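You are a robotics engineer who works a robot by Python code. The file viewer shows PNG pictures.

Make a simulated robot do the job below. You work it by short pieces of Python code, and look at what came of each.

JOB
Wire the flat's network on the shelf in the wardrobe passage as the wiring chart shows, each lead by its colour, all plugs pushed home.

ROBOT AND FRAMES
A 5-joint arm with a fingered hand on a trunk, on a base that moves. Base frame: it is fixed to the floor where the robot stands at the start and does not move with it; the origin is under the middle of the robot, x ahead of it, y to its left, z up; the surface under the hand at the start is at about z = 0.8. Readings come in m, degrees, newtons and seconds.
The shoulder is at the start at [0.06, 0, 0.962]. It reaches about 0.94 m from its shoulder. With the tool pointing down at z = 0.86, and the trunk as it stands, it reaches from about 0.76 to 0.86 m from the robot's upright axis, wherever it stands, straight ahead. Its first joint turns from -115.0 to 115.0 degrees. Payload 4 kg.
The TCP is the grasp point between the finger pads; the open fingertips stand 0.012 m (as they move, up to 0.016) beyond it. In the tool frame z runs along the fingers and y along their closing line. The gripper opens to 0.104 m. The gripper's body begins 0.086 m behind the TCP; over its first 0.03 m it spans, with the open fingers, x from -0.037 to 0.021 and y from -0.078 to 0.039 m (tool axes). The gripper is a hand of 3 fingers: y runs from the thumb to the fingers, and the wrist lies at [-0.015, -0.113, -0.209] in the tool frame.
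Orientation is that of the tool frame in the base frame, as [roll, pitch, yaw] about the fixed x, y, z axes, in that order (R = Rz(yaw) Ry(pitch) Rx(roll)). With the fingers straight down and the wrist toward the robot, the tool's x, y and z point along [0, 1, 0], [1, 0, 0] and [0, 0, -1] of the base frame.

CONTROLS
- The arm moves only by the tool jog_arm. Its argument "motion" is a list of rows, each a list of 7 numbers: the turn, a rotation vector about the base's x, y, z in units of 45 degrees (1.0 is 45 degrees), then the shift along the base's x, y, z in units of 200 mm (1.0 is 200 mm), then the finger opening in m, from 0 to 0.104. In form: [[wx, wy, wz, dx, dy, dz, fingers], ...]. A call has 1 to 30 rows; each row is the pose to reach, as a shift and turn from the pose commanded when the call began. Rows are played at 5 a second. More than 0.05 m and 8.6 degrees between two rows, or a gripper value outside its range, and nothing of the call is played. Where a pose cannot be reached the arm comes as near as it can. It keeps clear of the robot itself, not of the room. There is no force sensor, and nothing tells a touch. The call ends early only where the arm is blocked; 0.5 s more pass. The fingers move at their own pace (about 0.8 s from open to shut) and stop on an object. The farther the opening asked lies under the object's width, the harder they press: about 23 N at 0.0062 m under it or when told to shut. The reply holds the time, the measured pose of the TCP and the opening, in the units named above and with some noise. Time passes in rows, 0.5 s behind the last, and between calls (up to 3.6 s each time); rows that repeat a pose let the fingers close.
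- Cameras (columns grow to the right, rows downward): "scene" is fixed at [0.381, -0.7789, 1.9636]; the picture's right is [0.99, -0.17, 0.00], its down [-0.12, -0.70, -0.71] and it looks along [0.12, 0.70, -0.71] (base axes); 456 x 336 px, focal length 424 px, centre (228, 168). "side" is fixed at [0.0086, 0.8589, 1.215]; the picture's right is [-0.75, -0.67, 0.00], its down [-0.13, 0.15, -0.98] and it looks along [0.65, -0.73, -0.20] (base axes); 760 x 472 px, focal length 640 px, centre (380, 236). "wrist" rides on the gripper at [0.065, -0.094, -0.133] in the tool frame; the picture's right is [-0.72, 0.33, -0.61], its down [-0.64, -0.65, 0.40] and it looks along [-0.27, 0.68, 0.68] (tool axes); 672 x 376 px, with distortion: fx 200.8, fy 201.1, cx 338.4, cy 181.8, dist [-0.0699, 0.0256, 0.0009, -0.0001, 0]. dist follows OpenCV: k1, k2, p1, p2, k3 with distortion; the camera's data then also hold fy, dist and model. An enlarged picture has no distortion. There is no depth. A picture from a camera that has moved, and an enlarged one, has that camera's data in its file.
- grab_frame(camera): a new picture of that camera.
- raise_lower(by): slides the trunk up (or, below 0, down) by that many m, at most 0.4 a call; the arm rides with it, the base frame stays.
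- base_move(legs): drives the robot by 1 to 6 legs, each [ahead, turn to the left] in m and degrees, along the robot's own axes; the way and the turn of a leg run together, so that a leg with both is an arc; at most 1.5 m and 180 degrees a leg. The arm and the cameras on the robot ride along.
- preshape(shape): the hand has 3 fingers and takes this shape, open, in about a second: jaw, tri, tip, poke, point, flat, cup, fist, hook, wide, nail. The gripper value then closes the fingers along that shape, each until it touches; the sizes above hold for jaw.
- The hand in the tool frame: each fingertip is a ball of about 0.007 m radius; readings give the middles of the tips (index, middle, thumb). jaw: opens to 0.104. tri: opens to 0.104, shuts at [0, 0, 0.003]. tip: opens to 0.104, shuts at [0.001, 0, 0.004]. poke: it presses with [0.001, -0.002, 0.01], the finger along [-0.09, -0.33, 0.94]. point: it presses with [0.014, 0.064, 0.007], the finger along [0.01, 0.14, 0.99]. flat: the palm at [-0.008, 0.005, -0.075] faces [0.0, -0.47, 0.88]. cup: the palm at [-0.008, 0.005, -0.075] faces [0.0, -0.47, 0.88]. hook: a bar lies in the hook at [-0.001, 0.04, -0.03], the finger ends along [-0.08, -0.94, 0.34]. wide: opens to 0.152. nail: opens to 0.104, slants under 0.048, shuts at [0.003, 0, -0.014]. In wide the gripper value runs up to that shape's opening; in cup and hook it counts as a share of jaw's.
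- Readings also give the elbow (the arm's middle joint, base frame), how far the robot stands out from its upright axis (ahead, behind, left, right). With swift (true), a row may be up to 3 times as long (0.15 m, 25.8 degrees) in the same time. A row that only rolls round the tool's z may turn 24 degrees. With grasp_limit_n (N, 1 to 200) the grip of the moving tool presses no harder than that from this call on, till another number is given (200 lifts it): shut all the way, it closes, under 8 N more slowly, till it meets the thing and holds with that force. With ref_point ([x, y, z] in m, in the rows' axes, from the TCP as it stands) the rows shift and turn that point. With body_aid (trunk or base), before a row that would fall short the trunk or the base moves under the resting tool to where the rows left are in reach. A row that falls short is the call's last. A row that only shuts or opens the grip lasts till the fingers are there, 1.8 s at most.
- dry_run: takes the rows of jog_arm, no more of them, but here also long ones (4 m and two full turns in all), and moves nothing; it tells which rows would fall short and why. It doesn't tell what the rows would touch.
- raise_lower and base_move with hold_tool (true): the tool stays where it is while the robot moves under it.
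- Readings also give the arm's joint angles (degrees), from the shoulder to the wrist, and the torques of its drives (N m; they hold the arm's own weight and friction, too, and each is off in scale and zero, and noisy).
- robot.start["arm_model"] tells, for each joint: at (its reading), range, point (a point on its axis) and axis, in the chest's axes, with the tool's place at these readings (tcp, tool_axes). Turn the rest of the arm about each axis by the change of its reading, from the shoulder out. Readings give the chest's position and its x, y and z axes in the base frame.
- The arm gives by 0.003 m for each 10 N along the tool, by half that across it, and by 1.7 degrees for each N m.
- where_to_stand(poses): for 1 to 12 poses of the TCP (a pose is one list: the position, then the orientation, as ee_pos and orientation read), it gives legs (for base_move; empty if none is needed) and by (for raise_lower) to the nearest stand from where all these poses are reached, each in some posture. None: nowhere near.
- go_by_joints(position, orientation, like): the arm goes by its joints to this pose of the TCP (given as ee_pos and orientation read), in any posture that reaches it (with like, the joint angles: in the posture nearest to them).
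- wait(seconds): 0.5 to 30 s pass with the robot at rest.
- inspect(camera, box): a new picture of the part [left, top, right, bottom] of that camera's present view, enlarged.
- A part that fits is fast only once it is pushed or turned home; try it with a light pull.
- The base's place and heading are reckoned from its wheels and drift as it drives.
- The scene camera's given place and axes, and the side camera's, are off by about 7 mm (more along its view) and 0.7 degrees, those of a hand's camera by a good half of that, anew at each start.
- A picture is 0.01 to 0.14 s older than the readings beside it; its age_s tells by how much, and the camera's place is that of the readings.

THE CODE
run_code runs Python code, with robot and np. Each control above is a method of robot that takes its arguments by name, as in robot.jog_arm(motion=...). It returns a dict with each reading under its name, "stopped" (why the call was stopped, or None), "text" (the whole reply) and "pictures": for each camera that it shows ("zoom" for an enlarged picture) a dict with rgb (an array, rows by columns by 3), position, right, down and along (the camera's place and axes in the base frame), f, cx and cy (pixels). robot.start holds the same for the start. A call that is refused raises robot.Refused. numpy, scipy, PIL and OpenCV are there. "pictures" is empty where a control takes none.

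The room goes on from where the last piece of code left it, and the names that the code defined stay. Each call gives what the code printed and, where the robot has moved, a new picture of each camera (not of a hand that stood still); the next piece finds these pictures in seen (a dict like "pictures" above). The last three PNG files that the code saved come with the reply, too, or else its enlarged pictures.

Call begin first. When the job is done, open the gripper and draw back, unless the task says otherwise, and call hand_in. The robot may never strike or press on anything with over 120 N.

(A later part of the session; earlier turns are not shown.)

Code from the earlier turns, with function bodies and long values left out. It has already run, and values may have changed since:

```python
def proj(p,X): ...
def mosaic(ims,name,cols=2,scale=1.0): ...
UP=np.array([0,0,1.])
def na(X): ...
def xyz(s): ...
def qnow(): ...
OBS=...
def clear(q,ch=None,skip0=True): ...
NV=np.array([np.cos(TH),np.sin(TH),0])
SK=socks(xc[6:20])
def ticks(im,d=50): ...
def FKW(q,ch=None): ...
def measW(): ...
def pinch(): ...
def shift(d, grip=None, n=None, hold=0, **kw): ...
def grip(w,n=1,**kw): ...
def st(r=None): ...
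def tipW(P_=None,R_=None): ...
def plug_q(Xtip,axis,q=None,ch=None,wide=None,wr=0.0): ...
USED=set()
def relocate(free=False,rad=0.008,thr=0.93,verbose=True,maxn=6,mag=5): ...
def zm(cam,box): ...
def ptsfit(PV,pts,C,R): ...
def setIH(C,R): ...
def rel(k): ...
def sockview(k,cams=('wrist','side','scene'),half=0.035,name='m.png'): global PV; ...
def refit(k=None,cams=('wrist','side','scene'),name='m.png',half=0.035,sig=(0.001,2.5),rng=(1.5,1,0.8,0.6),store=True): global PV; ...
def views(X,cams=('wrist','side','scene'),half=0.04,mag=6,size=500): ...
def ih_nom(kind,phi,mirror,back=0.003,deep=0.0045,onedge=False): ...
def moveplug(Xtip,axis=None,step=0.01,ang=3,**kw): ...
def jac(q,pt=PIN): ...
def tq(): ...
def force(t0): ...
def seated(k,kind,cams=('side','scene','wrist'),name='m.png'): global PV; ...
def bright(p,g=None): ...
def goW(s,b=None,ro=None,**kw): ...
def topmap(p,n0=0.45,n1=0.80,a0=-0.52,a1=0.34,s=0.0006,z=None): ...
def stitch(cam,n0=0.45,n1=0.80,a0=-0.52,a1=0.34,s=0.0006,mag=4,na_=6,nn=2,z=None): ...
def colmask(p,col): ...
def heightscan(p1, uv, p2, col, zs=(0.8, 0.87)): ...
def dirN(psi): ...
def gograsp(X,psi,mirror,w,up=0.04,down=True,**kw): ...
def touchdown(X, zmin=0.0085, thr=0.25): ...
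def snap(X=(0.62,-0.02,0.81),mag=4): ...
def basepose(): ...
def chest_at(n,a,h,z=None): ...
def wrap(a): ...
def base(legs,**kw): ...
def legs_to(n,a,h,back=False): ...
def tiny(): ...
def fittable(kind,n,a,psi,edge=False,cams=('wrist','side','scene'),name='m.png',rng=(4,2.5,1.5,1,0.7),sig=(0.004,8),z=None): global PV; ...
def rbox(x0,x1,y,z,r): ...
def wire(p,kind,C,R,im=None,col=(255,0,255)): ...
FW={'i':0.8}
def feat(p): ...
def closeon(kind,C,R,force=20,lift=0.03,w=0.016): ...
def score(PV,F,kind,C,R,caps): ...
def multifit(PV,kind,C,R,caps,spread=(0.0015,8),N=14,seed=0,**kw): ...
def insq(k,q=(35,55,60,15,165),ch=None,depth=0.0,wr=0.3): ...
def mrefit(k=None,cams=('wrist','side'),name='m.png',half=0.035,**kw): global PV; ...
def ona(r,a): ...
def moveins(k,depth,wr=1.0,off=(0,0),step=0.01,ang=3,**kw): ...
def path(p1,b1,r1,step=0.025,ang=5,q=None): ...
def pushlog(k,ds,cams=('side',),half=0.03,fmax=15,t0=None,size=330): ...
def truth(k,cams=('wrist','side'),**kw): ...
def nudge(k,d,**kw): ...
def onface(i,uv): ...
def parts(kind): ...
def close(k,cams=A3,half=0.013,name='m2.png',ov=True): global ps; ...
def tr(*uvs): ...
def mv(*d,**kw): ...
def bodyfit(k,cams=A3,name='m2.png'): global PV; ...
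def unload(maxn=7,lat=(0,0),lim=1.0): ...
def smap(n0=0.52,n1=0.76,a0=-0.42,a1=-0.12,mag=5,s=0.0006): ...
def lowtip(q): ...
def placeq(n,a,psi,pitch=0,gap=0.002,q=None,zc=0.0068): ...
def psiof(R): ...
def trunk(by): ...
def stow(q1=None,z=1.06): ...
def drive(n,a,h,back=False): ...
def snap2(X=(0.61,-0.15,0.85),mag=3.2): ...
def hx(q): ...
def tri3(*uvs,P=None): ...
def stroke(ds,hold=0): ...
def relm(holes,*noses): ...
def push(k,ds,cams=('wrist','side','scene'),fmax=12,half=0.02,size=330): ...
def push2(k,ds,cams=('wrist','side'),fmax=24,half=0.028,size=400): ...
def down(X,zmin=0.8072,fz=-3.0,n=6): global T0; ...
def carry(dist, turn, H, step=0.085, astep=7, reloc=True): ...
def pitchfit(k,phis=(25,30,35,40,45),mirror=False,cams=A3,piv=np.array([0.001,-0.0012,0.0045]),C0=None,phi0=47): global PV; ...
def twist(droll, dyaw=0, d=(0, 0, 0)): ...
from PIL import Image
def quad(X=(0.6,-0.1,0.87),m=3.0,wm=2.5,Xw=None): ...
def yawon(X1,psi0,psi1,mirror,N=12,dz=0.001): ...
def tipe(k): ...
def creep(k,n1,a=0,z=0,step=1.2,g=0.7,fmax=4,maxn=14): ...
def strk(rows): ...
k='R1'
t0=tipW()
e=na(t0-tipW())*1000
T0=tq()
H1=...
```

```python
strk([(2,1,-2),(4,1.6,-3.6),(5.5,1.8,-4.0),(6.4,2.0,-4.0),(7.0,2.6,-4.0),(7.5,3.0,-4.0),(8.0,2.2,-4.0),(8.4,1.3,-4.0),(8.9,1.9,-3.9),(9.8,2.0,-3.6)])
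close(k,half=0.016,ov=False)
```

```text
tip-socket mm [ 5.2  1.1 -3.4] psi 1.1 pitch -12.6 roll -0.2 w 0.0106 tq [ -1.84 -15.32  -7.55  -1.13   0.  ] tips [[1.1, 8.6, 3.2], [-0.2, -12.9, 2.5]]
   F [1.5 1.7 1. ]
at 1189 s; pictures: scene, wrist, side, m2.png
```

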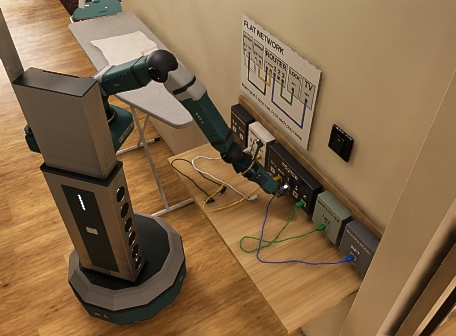

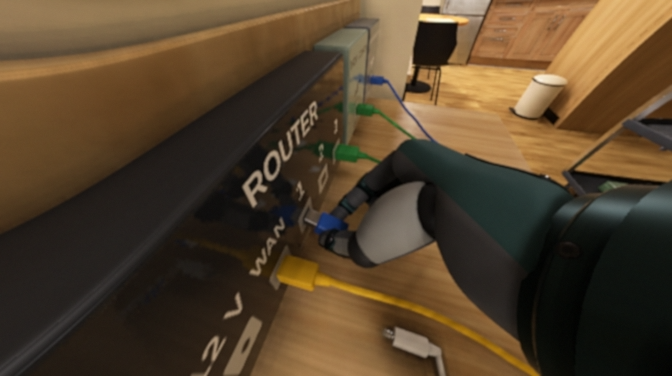

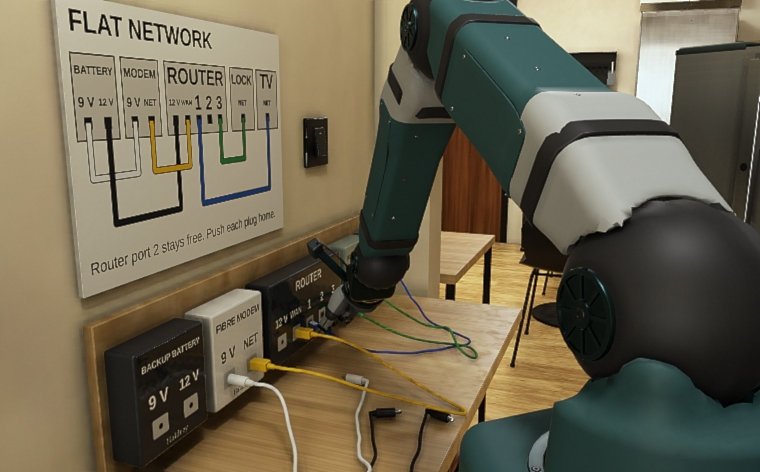

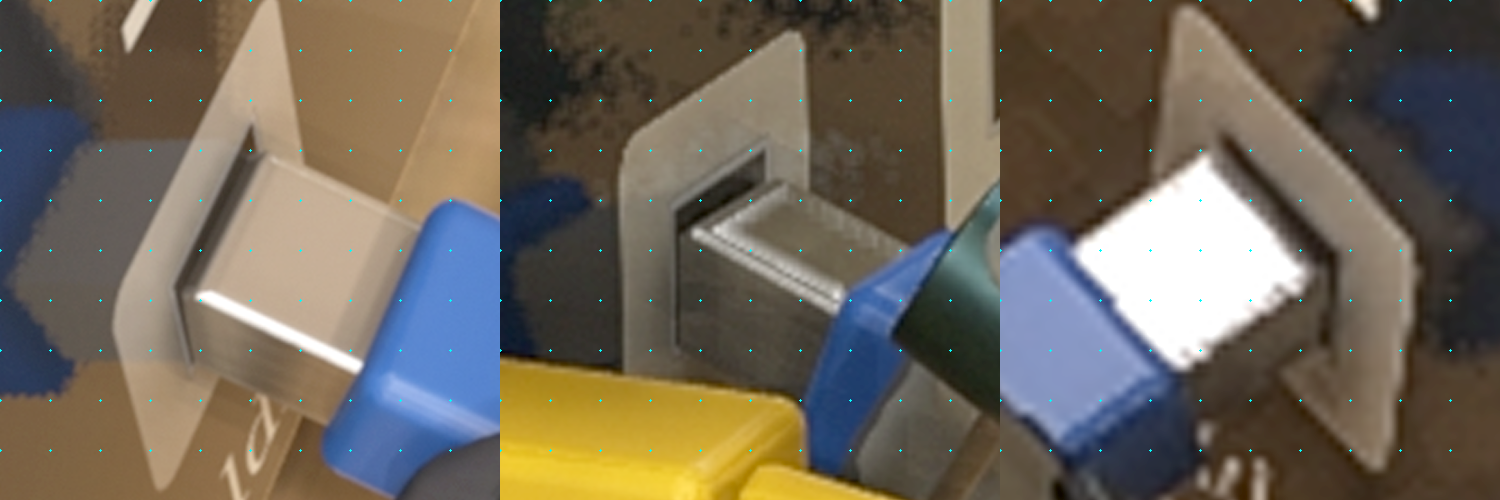

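```python
strk([(1.2,0,0.6),(2.2,0,1.4),(2.8,0,2.8),(3.3,0,4.4),(3.8,0,6)]); print(np.round(force(T0),1),na(pinch()-SK[k])*1000); a=views(SK[k]-NV*0.012,half=0.022)
strk([(0.6,0,1.4),(1.2,0,2.8),(1.8,0,4.0)]); print(np.round(force(T0),1),na(pinch()-SK[k])*1000); b=views(SK[k]-NV*0.012,half=0.022); mosaic(a+b,'m.png',3); st()
```

```text
[8.9 1.1 1. ] [-21.2438  -2.063   -6.1916]
[8.6 0.1 1.4] [-17.6887  -3.3563  -2.9037]
pinch [ 0.757  -0.0958  0.8609] w 0.0108 tips [[1.1, 8.6, 3.2], [-0.4, -12.3, 2.4]] tq [ -4.76 -16.79  -9.88  -2.09   0.23]
at 1191 s; pictures: scene, wrist, side, m.png
```

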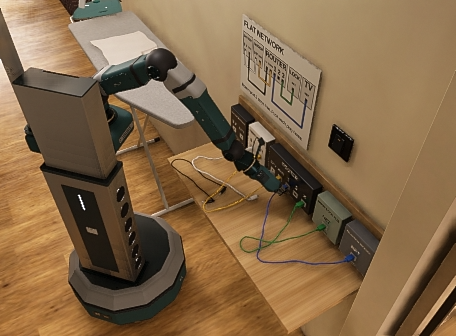

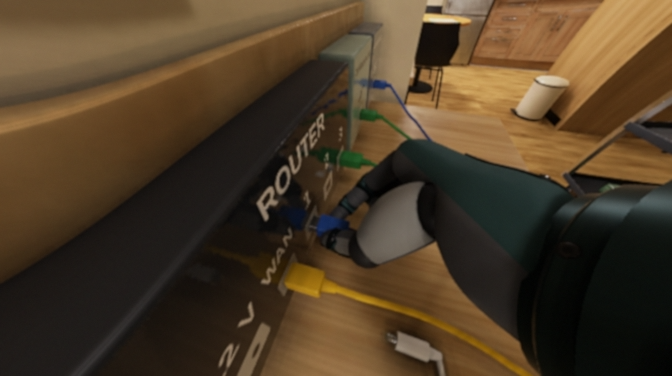

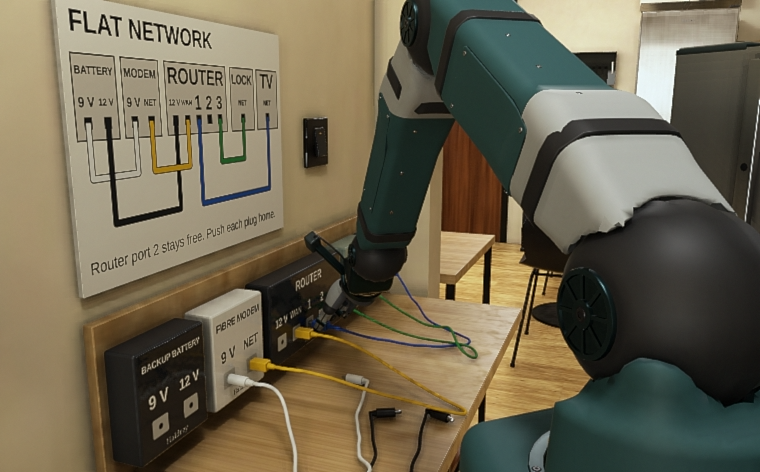

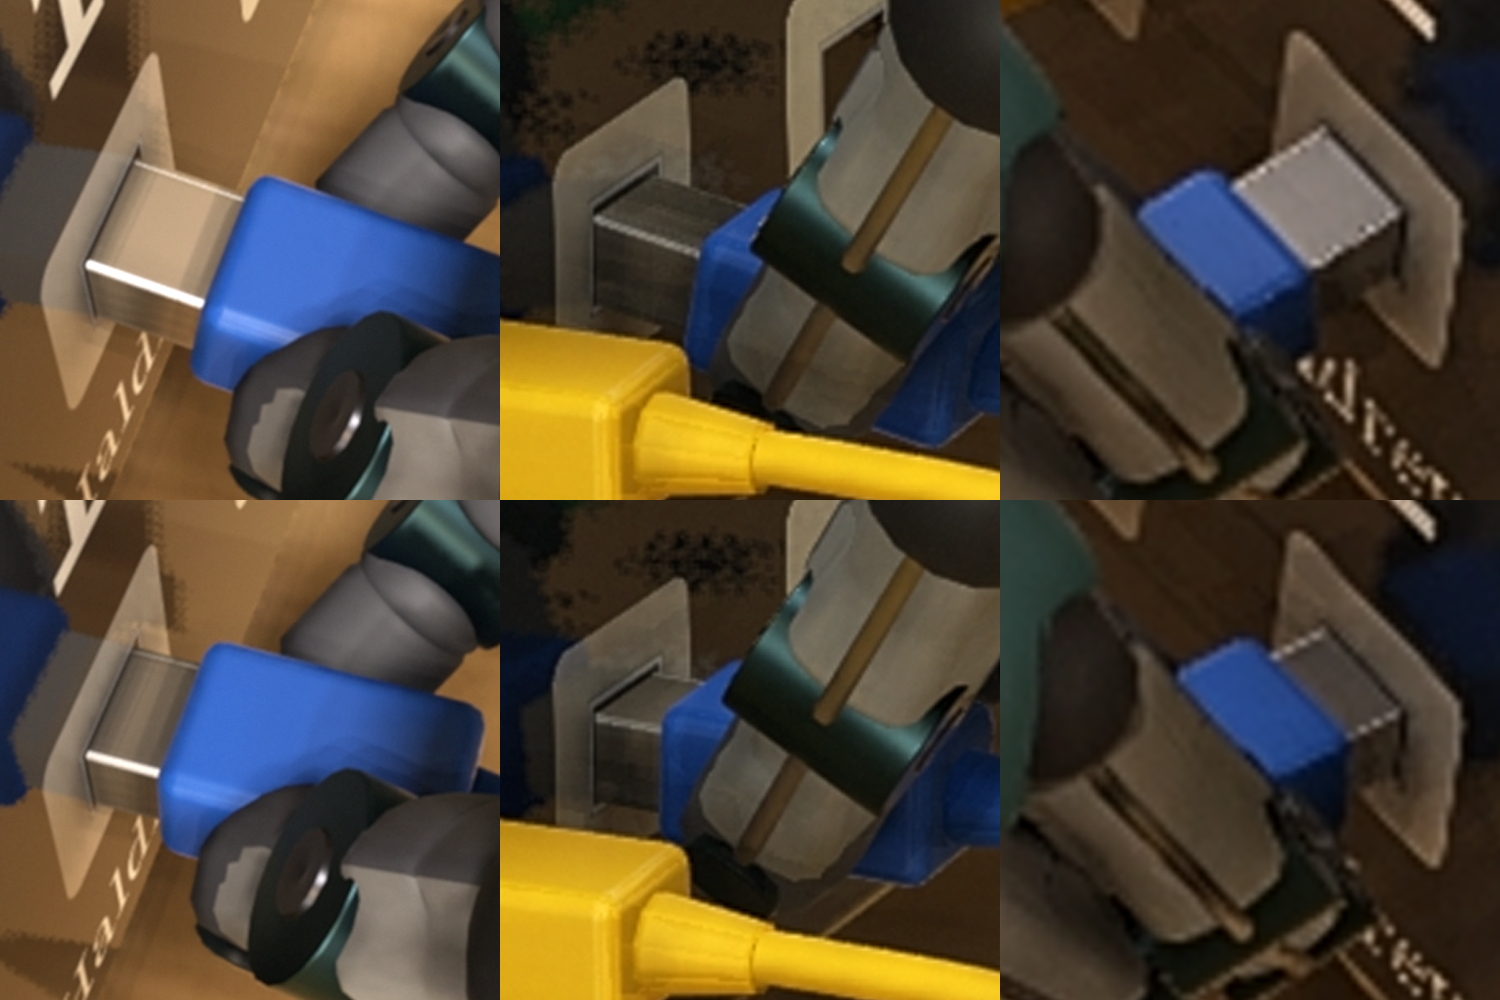

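```python
grip(0,grasp_limit_n=30); push2(k,[(2,0,0.5),(2,0,0),(2,0,0),(2,0,0),(2,0,0),(2,0,0)],fmax=19,half=0.022)
```

```text
[-17.   -3.   -1.9] F [ 8.5 -1.3  0.4] w 0.0105
[-15.7  -4.   -3.4] F [11.5  0.4  1.3] w 0.0106
[-15.5  -2.3  -3. ] F [13.4 -0.3  1. ] w 0.0106
[-13.3  -2.5  -2.1] F [13.4 -2.1 -1.2] w 0.0103
[-12.2  -2.5  -2.2] F [14.7  0.   0.9] w 0.0102
[-11.6  -2.5  -2.1] F [18.8 -0.5 -0.3] w 0.0102
at 1195 s; pictures: scene, wrist, side, m.png
```

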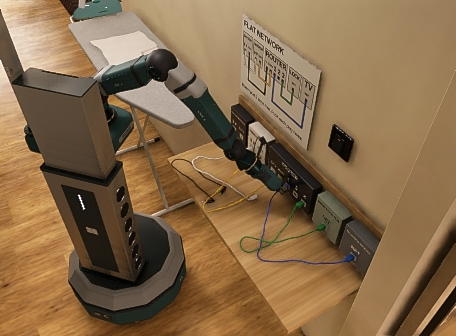

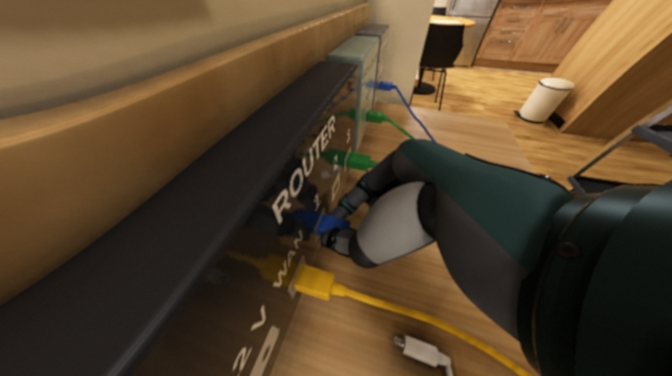

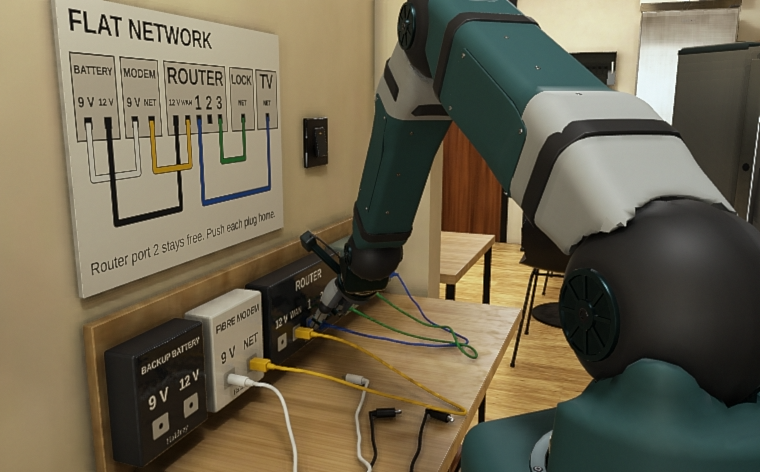

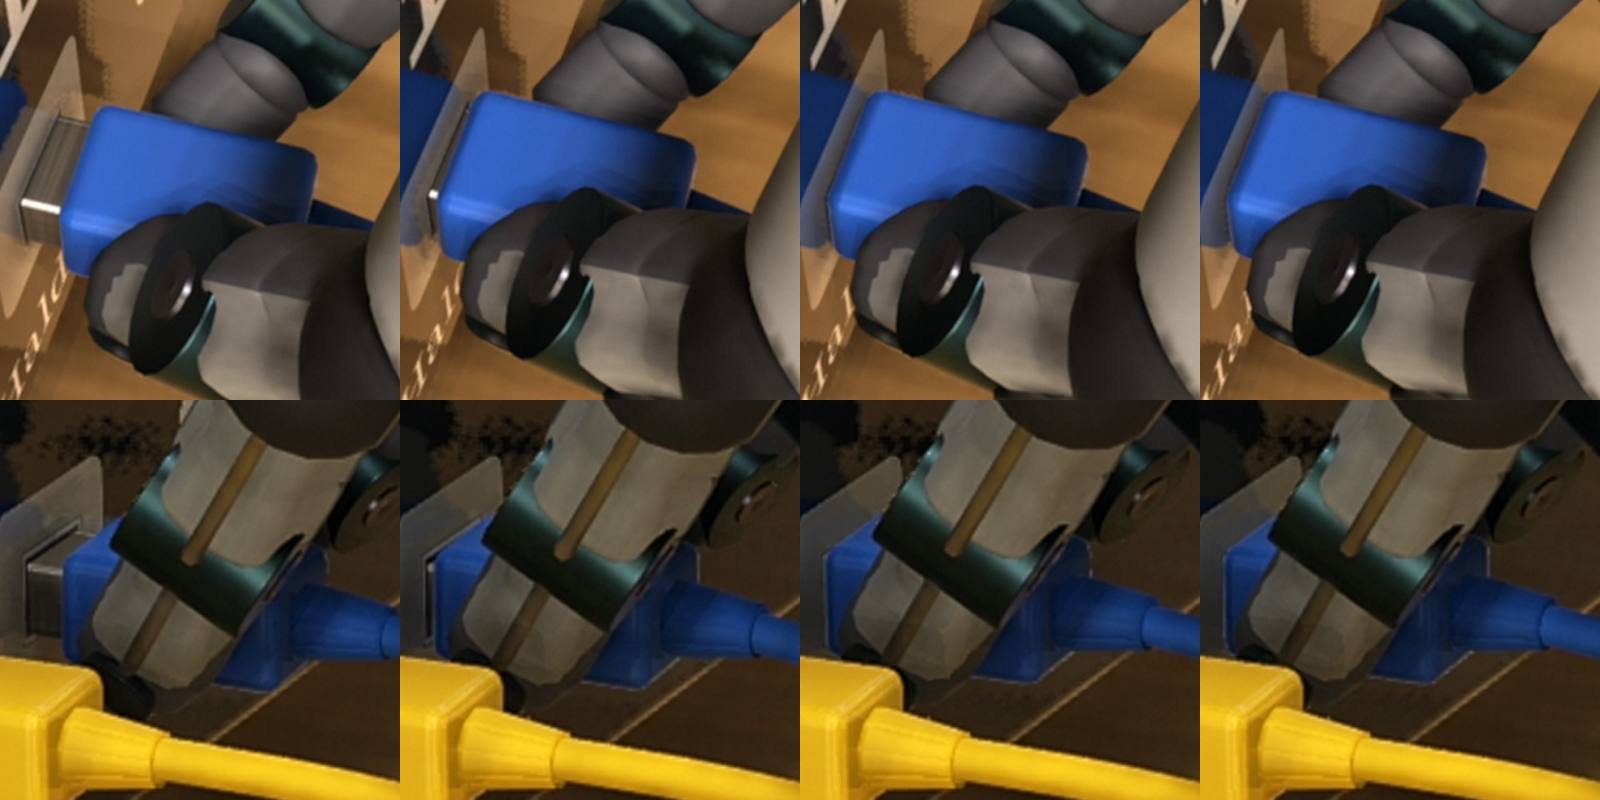

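```python
mv(1.2,0,0); print(np.round(force(T0),1)); unload()
grip(0.018,2); grip(0.025,1); Rz=measW()[1][:,2]; shift(-Rz*0.03,n=4); shift(-Rz*0.03+UP*0.02,n=3); USED.add('R1')
goW((0.60,0.02,1.02),68,0,step=0.02); relocate(thr=0.86)
ims=[views(SK[kk]-NV*0.008,('side',),0.02)[0] for kk in('R1','RW','M9')]; mosaic(ims,'m2.png',3)
Image.fromarray(np.asarray(stitch('wrist'))).save('top.png'); snap2((0.6,0.1,0.83),2.4); print(qnow())
```

```text
[22.7 -3.6 -1.9]
unloaded [ 0.9 -3.4  1.8]
reloc ['R12', 'R2'] d(n,a,z) mm [-0.9 -0.4  1.6] rot [-0.03 -0.03 -0.03] res mm 0.03
[ 97.2  19.1 104.7  34.   -0.1]
at 1205 s; pictures: scene, wrist, side, m2.png, top.png, m.png
```

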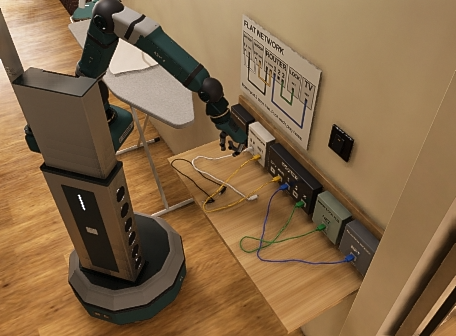

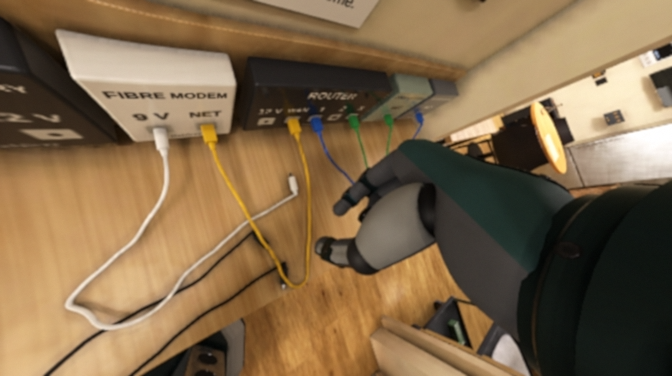

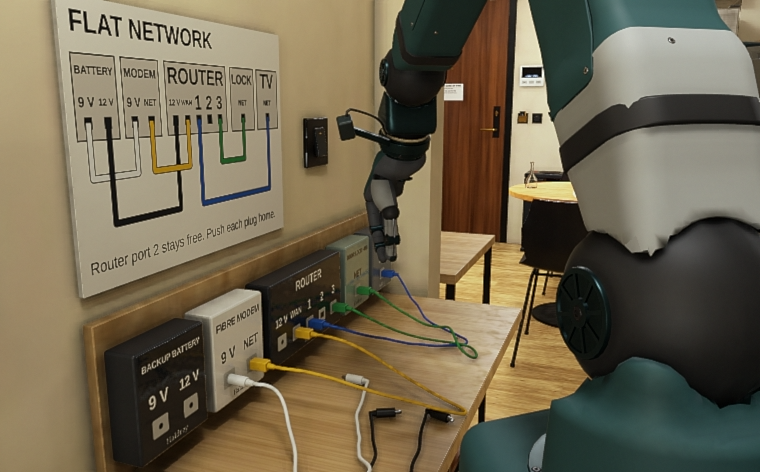

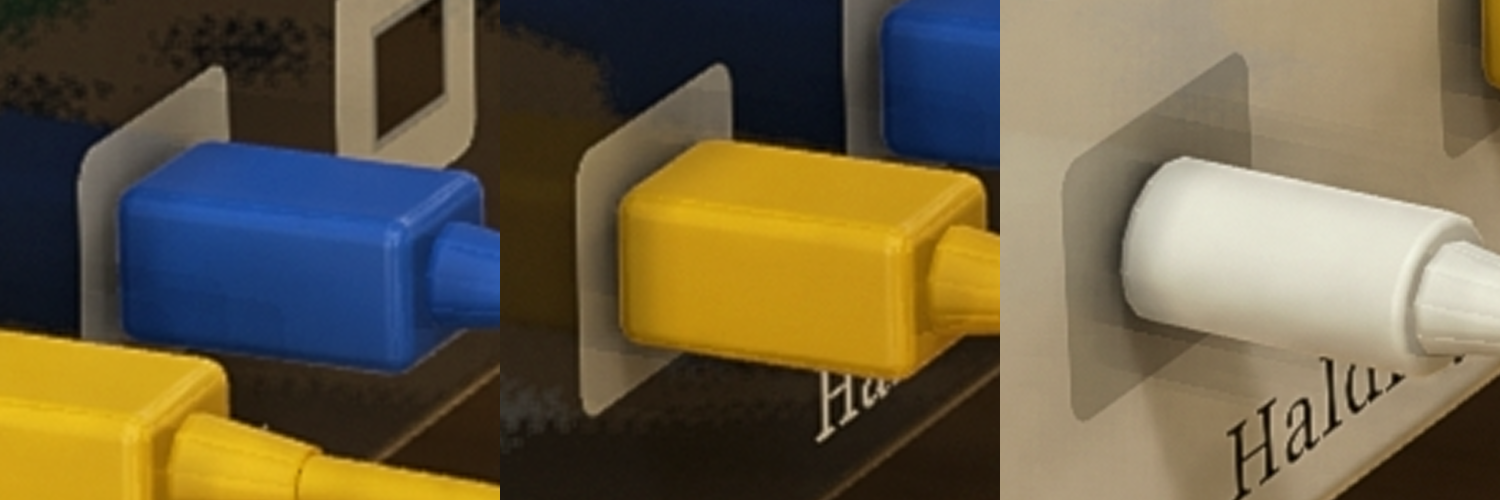

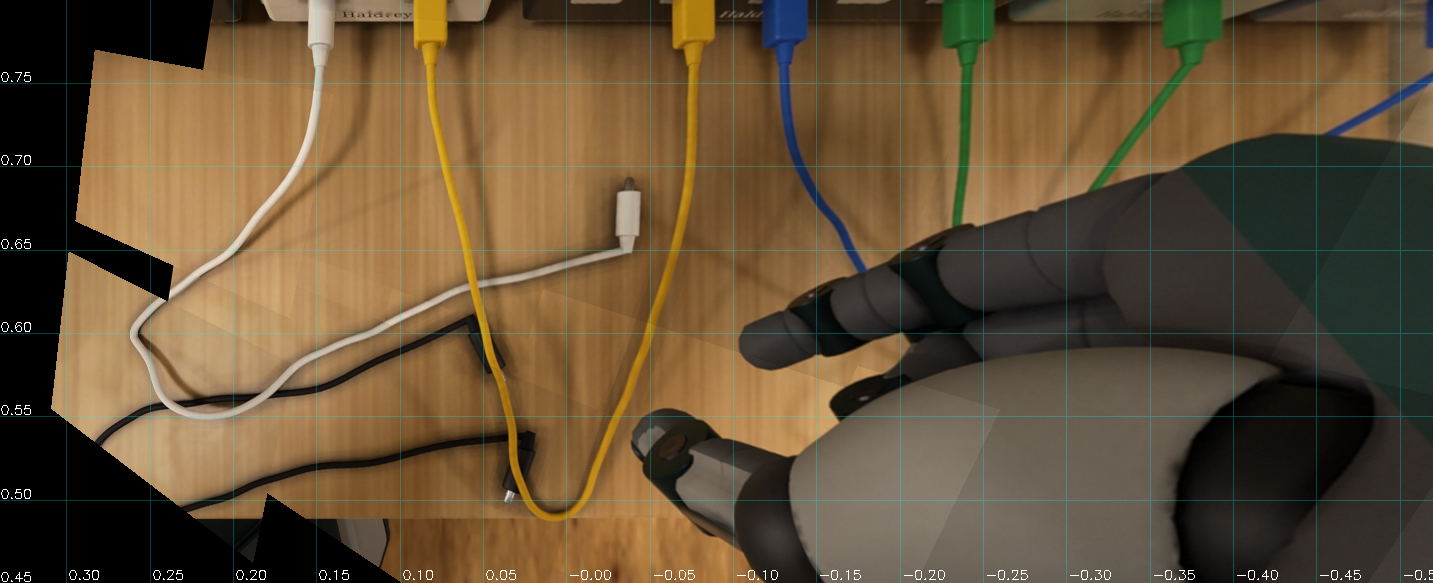

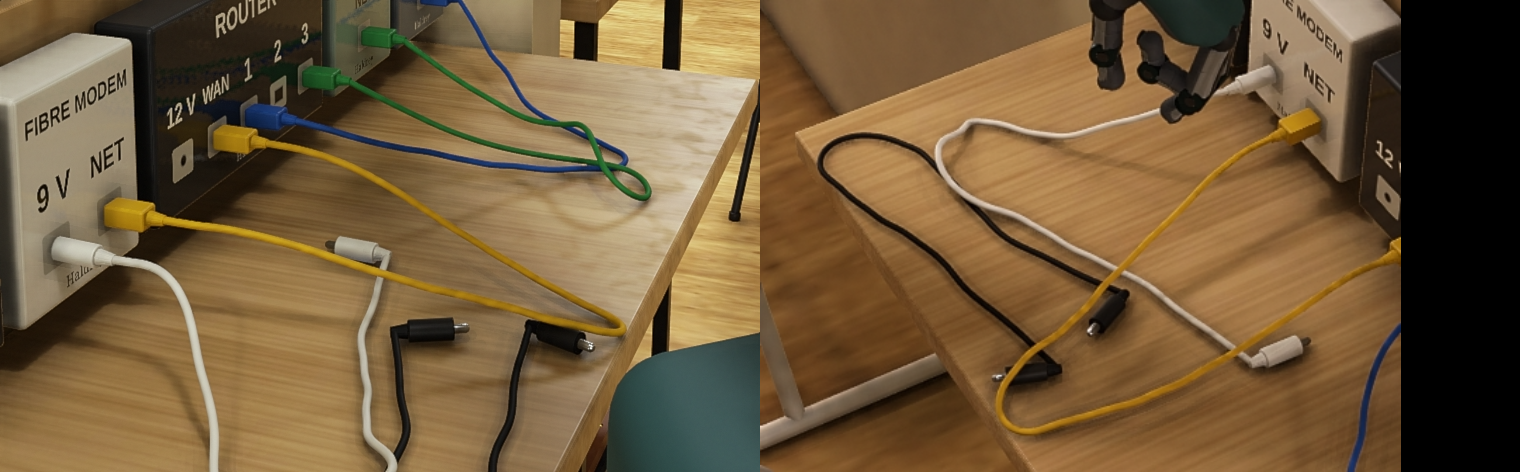

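```python
OB0=dict(OBS)
def addplug(k): a=na(SK[k])[1]; OBS['p'+k]=([0.74,a-0.008,0.857],[0.776,a+0.008,0.871])
for kk in('M9','MN','RW','R1'): addplug(kk)
def insb(k,ch,q0,depth=0.01):
    q,e=plug_q(SK[k]+NV*depth,NV,np.array(q0,float),ch); return q,np.linalg.norm(e)
for kk in('B9','B12','R12'):
  for mir in(False,True):
    ih_nom('bar',42,mir)
    for hd in(-45,-30,-15,0,15,30):
        S=na(SK[kk]); r=0.68; b=(S[0]-r*np.cos(np.radians(hd)),S[1]-r*np.sin(np.radians(hd)),hd); ch=chest_at(*b)
        out=[]
        for ro in(-120,-60,60,120):
            q,e=insb(kk,ch,(0,45,100,-30,ro))
            if e<0.3 and not any(np.abs(q-o).max()<3 for o in out):
                out.append(q); R_=FKW(q,ch)[1]; print(kk,"A'" if mir else 'A ',hd,np.round(b[:2],2),q.round(0),'z',np.round(na(R_[:,2]),2),'y',np.round(na(R_[:,1]),2),clear(q,ch))
```

```text
B9 A  -45 [0.29 0.76] [  5.  44. 117. -36.  54.] z [ 0.67 -0.04 -0.74] y [-0.   -1.    0.05] (np.float64(0.0278), 'fore', 'iron')
B9 A  -30 [0.19 0.62] [  5.  41. 112. -13.  76.] z [ 0.67  0.25 -0.7 ] y [-0.   -0.94 -0.33] (np.float64(0.0321), 'h1', 'dev')
B9 A  -15 [0.12 0.45] [  4.  41. 111.  -6.  96.] z [ 0.67  0.4  -0.62] y [ 0.   -0.84 -0.54] (np.float64(0.0322), 'h1', 'dev')
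B9 A  0 [0.09 0.28] [  3.  41. 111.  -4. 115.] z [ 0.67  0.51 -0.54] y [-0.   -0.72 -0.69] (np.float64(0.0322), 'h1', 'dev')
B9 A  15 [0.12 0.1 ] [  1.  41. 113.  -7. 135.] z [ 0.67  0.6  -0.43] y [-0.   -0.58 -0.81] (np.float64(0.0322), 'h1', 'dev')
B9 A  30 [ 0.19 -0.06] [ -1.  42. 115. -16. 155.] z [ 0.67  0.68 -0.29] y [ 0.   -0.39 -0.92] (np.float64(0.0322), 'h1', 'dev')
B9 A' -30 [0.19 0.62] [  -2.   41.  113.  -11. -152.] z [ 0.67 -0.67 -0.31] y [-0.    0.42 -0.91] (np.float64(0.0248), 'h3', 'dev')
B9 A' -15 [0.12 0.45] [  -3.   41.  109.   -3. -133.] z [ 0.67 -0.59 -0.45] y [-0.   0.6 -0.8] (np.float64(0.0242), 'h3', 'dev')
B9 A' 0 [0.09 0.28] [  -4.   41.  106.    0. -114.] z [ 0.67 -0.51 -0.54] y [-0.    0.73 -0.68] (np.float64(0.0236), 'h3', 'dev')
B9 A' 15 [0.12 0.1 ] [ -4.  41. 106.  -1. -96.] z [ 0.67 -0.4  -0.62] y [-0.    0.84 -0.54] (np.float64(0.0231), 'h3', 'dev')
B9 A' 30 [ 0.19 -0.06] [ -4.  41. 107.  -8. -77.] z [ 0.67 -0.26 -0.7 ] y [ 0.    0.94 -0.35] (np.float64(0.0231), 'h3', 'dev')
B12 A  -45 [0.29 0.7 ] [  5.  44. 117. -36.  54.] z [ 0.67 -0.04 -0.74] y [-0.   -1.    0.05] (np.float64(0.0321), 'h1', 'dev')
B12 A  -30 [0.19 0.56] [  5.  41. 112. -13.  76.] z [ 0.67  0.25 -0.7 ] y [-0.   -0.94 -0.33] (np.float64(0.0257), 'h1', 'pM9')
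B12 A  -15 [0.12 0.4 ] [  4.  41. 111.  -6.  96.] z [ 0.67  0.4  -0.62] y [-0.   -0.84 -0.54] (np.float64(0.0211), 'h1', 'pM9')
B12 A  0 [0.09 0.22] [  3.  41. 111.  -4. 115.] z [ 0.67  0.51 -0.54] y [-0.   -0.72 -0.69] (np.float64(0.0202), 'h1', 'pM9')
B12 A  15 [0.12 0.05] [  1.  41. 113.  -7. 135.] z [ 0.67  0.6  -0.43] y [-0.   -0.58 -0.81] (np.float64(0.0188), 'h4', 'pM9')
B12 A  30 [ 0.19 -0.12] [ -1.  42. 115. -16. 155.] z [ 0.67  0.68 -0.29] y [-0.   -0.39 -0.92] (np.float64(0.018), 'h4', 'pM9')
B12 A' -30 [0.19 0.56] [  -2.   41.  113.  -11. -152.] z [ 0.67 -0.67 -0.31] y [-0.    0.42 -0.91] (np.float64(0.0231), 'h3', 'dev')
B12 A' -15 [0.12 0.4 ] [  -3.   41.  109.   -3. -133.] z [ 0.67 -0.59 -0.45] y [-0.   0.6 -0.8] (np.float64(0.0231), 'h3', 'dev')
B12 A' 0 [0.09 0.22] [  -4.   41.  106.    0. -114.] z [ 0.67 -0.51 -0.54] y [-0.    0.73 -0.68] (np.float64(0.0231), 'h3', 'dev')
B12 A' 15 [0.12 0.05] [ -4.  41. 106.  -1. -96.] z [ 0.67 -0.4  -0.62] y [-0.    0.84 -0.54] (np.float64(0.0231), 'h3', 'dev')
B12 A' 30 [ 0.19 -0.12] [ -4.  41. 107.  -8. -77.] z [ 0.67 -0.26 -0.7 ] y [ 0.    0.94 -0.35] (np.float64(0.0231), 'h3', 'dev')
R12 A  -45 [0.29 0.48] [  5.  44. 117. -36.  54.] z [ 0.67 -0.04 -0.74] y [-0.   -1.    0.05] (np.float64(0.0157), 'h1', 'pRW')
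R12 A  -30 [0.19 0.34] [  5.  41. 112. -13.  76.] z [ 0.67  0.25 -0.7 ] y [ 0.   -0.94 -0.33] (np.float64(0.0022), 'h1', 'pRW')
R12 A  -15 [0.12 0.18] [  4.  41. 111.  -6.  96.] z [ 0.67  0.4  -0.62] y [ 0.   -0.84 -0.54] (np.float64(-0.0032), 'h1', 'pRW')
R12 A  0 [ 0.09 -0.  ] [  3.  41. 111.  -4. 115.] z [ 0.67  0.51 -0.54] y [ 0.   -0.72 -0.69] (np.float64(-0.0034), 'h1', 'pRW')
R12 A  15 [ 0.12 -0.18] [  1.  41. 113.  -7. 135.] z [ 0.67  0.6  -0.43] y [-0.   -0.58 -0.81] (np.float64(-0.0034), 'h1', 'pRW')
R12 A  30 [ 0.19 -0.34] [ -1.  42. 115. -16. 155.] z [ 0.67  0.68 -0.29] y [ 0.   -0.39 -0.92] (np.float64(0.0001), 'h1', 'pRW')
R12 A' -30 [0.19 0.34] [  -2.   41.  113.  -11. -152.] z [ 0.67 -0.67 -0.31] y [-0.    0.42 -0.91] (np.float64(0.0184), 'h4', 'pMN')
R12 A' -15 [0.12 0.18] [  -3.   41.  109.   -3. -133.] z [ 0.67 -0.59 -0.45] y [-0.   0.6 -0.8] (np.float64(0.0197), 'h4', 'pMN')
R12 A' 0 [ 0.09 -0.  ] [  -4.   41.  106.    0. -114.] z [ 0.67 -0.51 -0.54] y [-0.    0.73 -0.68] (np.float64(0.0231), 'h3', 'dev')
R12 A' 15 [ 0.12 -0.18] [ -4.  41. 106.  -1. -96.] z [ 0.67 -0.4  -0.62] y [-0.    0.84 -0.54] (np.float64(0.0231), 'h3', 'dev')
R12 A' 30 [ 0.19 -0.34] [ -4.  41. 107.  -8. -77.] z [ 0.67 -0.26 -0.7 ] y [-0.    0.94 -0.35] (np.float64(0.0231), 'h3', 'dev')
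at 1205 s; pictures: none, as the robot has not moved
```

```python
goW((0.53,-0.05,0.95),66,0,step=0.02); relocate(thr=0.86); print(qnow())
FW['i']=0.8
ps=views(xyz((0.555,0.03,0.81)),half=0.075,mag=3.5); mosaic([ticks(p['rgb']) for p in ps],'m2.png',3)
CK1,RK1=fittable('bar',0.590,0.047,-152,name='m.png')
CK2,RK2=fittable('bar',0.519,0.029,163,name='m3.png')
```

```text
reloc ['R12', 'R2'] d(n,a,z) mm [ 0.1  0.1 -0.6] rot [ 0.08  0.04 -0.07] res mm 0.06
[107.7  28.1 104.8  22.9   0. ]
n,a,z [0.5906 0.0481 0.8042] psi -155.7 pitch -1.6 roll 2.0
n,a,z [0.5196 0.0292 0.8049] psi 163.0 pitch 2.6 roll -8.4
at 1207 s; pictures: scene, wrist, side, m2.png, m.png, m3.png
```

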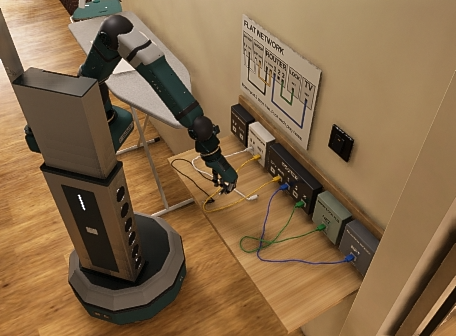

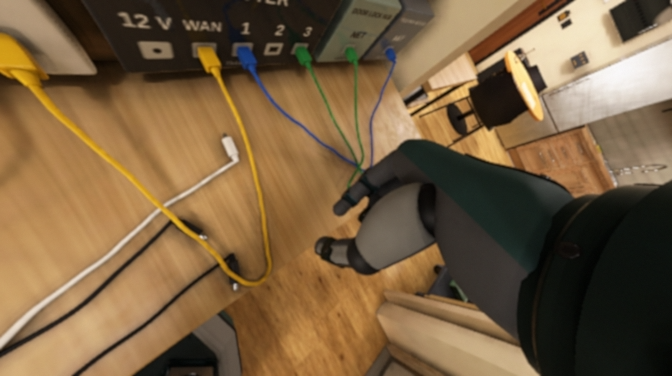

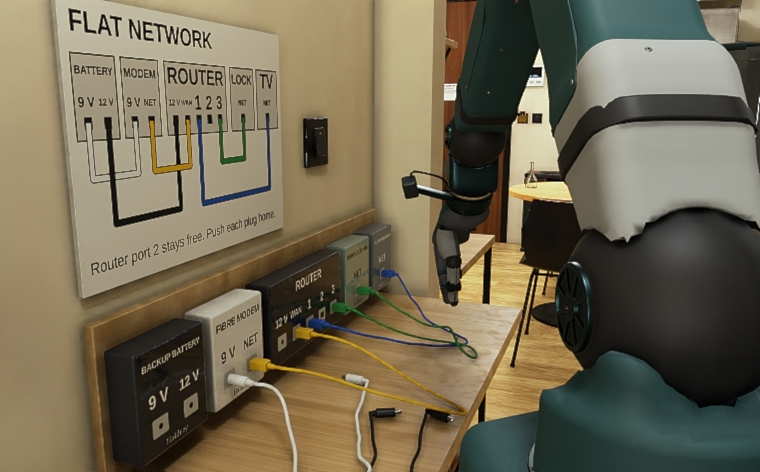

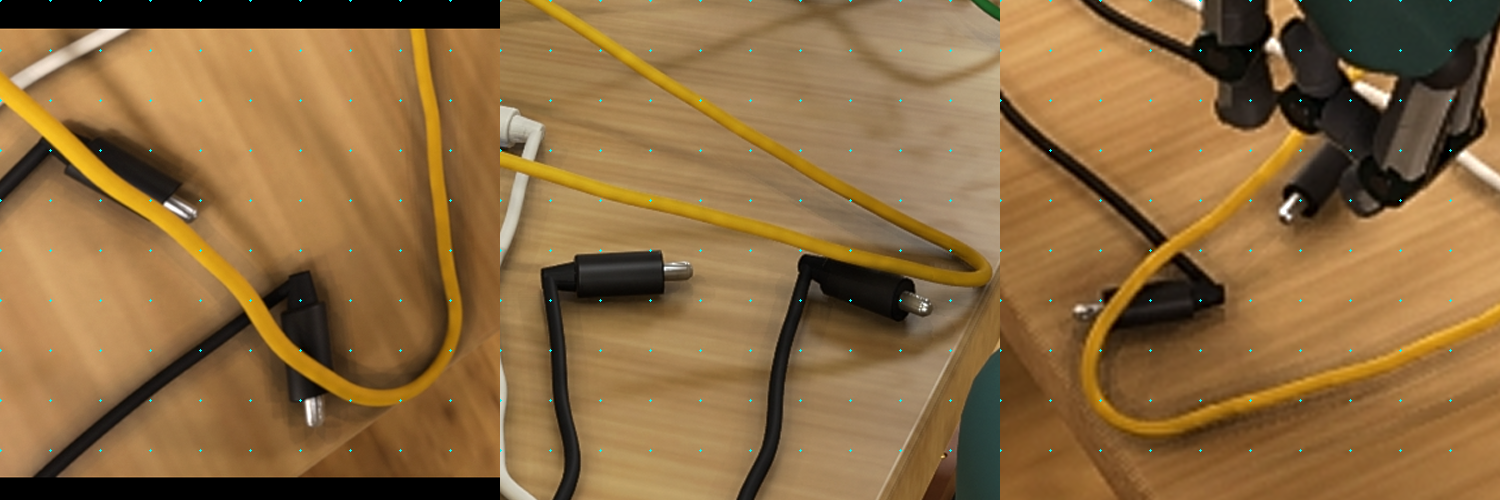

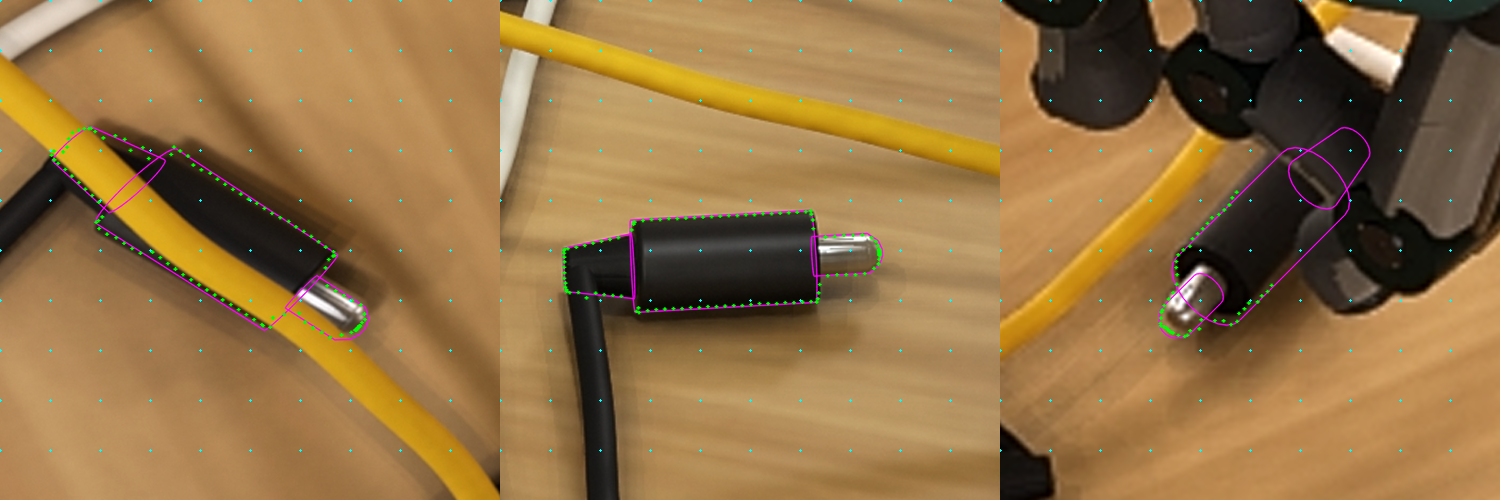

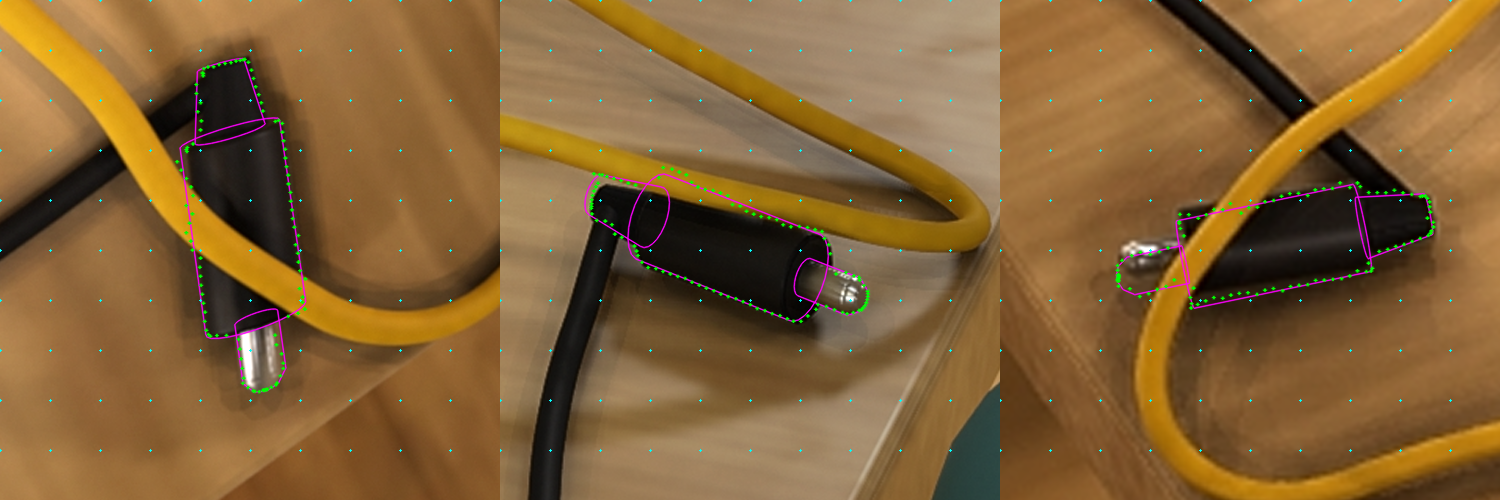

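```python
base([[0,-18],[-0.2,0]])
goW((0.58,0.16,0.97),66,-10,step=0.03); relocate(thr=0.86,free=True,rad=0.02,mag=3.5); relocate(thr=0.86); print(basepose(),qnow())
im=stitch('wrist',n0=0.44,n1=0.80,a0=-0.10,a1=0.36,s=0.0004,na_=4); Image.fromarray(np.asarray(im)).save('top.png')
```

```text
base [ 0.055  0.307 24.739] dt 2.9  []
reloc ['B12', 'B9'] d(n,a,z) mm [ 0.5 -1.  -0.8] rot [-0.07 -0.   -0.12] res mm 0.03
reloc ['B12', 'B9'] d(n,a,z) mm [-0.2 -0.   0.1] rot [ 0. -0. -0.] res mm 0.02
[ 0.0551  0.3061 24.6241] [ 45.9  20.6 112.3  22.9 -10.3]
at 1213 s; pictures: scene, wrist, side, top.png
```

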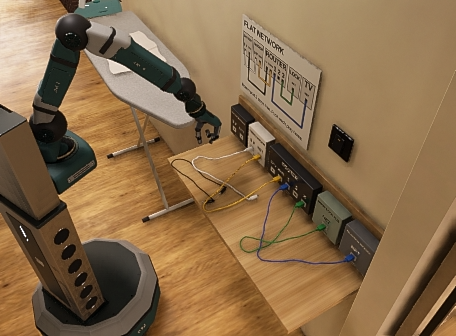

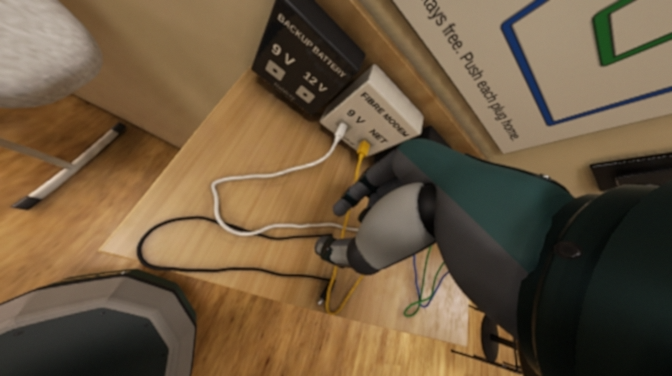

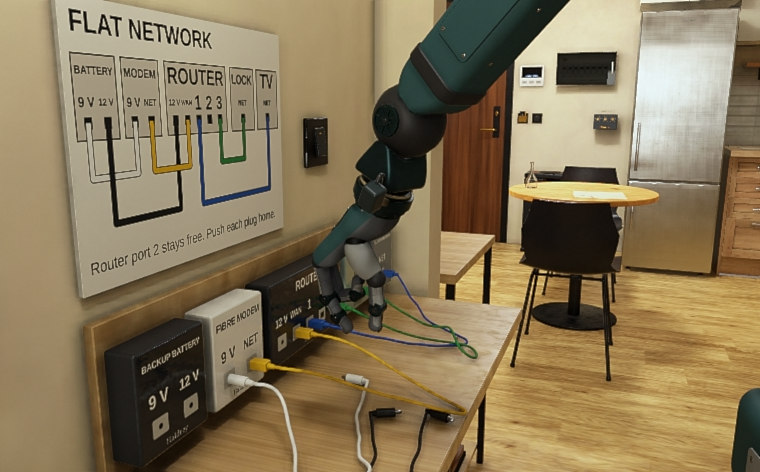

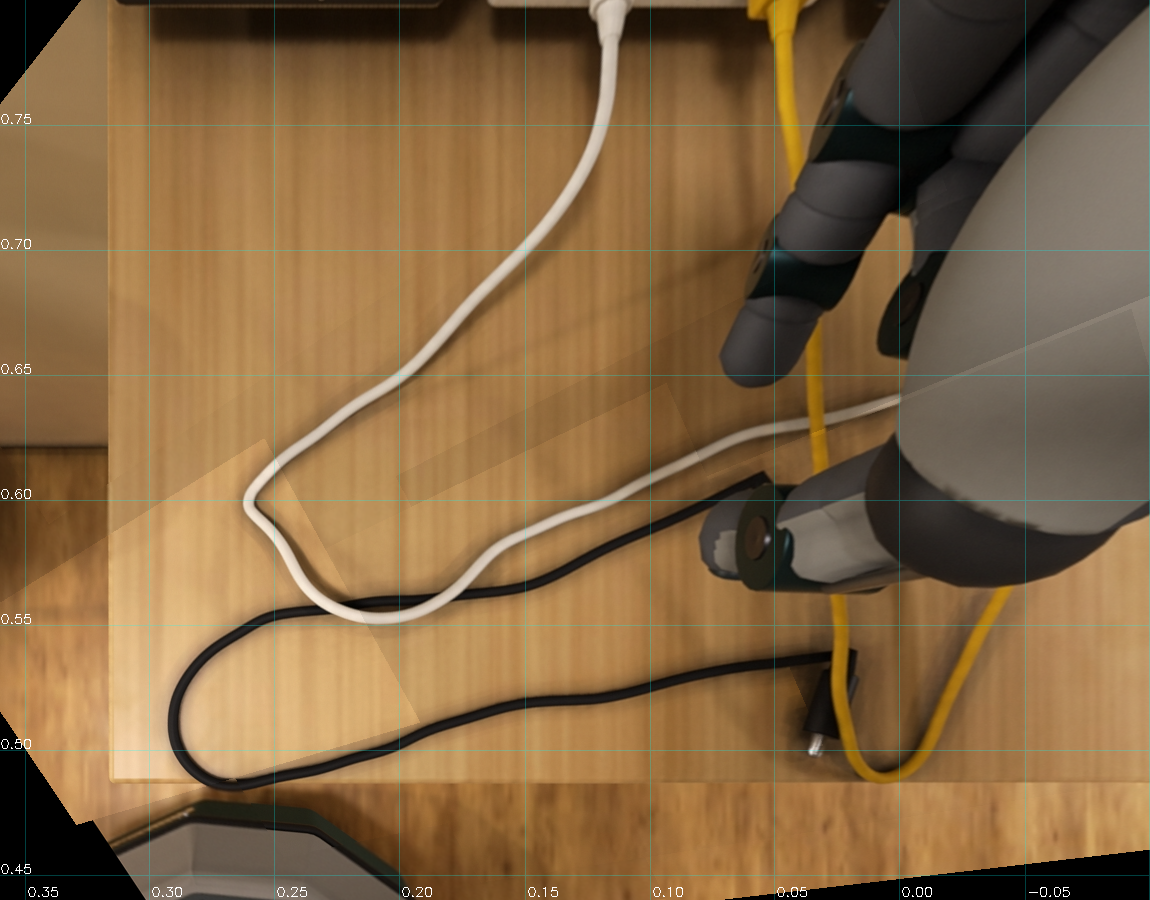

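```python
ps=views(xyz((0.565,0.20,0.808)),half=0.06,mag=3.5); mosaic([ticks(p['rgb']) for p in ps],'m2.png',3)
mw=colmask(ps[0],'white')
for (n_,a_) in[(0.585,0.155),(0.572,0.17),(0.562,0.183),(0.554,0.2),(0.553,0.215),(0.56,0.232),(0.575,0.243)]:
    uv=np.array(proj(ps[0],xyz((n_,a_,0.804)))); ys,xs=np.nonzero(mw); d=np.hypot(xs-uv[0],ys-uv[1]); j=d<d.min()+9; uv=(xs[j].mean(),ys[j].mean())
    print((n_,a_),np.round(uv),heightscan(ps[0],uv,ps[1],'white',(0.795,0.84)),heightscan(ps[0],uv,ps[2],'white',(0.795,0.84)))
```

```text
(0.585, 0.155) [448. 247.] [(array([0.5829, 0.1588, 0.8172]), 90)] [(array([0.5847, 0.155 , 0.8045]), 13)]
(0.572, 0.17) [374. 270.] [(array([0.5721, 0.17  , 0.8035]), 15)] [(array([0.5717, 0.171 , 0.8075]), 11)]
(0.562, 0.183) [307. 290.] [(array([0.5616, 0.1832, 0.806 ]), 27)] [(array([0.5613, 0.1841, 0.81  ]), 15)]
(0.554, 0.2) [223. 294.] [(array([0.5533, 0.2022, 0.8182]), 24)] [(array([0.5534, 0.2021, 0.8175]), 23)]
(0.553, 0.215) [158. 273.] [(array([0.5517, 0.2182, 0.8342]), 12)] [(array([0.5521, 0.2171, 0.8245]), 45)]
(0.56, 0.232) [101. 216.] [] [(array([0.5597, 0.2322, 0.8087]), 56)]
(0.575, 0.243) [ 89. 135.] [] [(array([0.5737, 0.2432, 0.8155]), 9)]
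at 1213 s; pictures: m2.png
```

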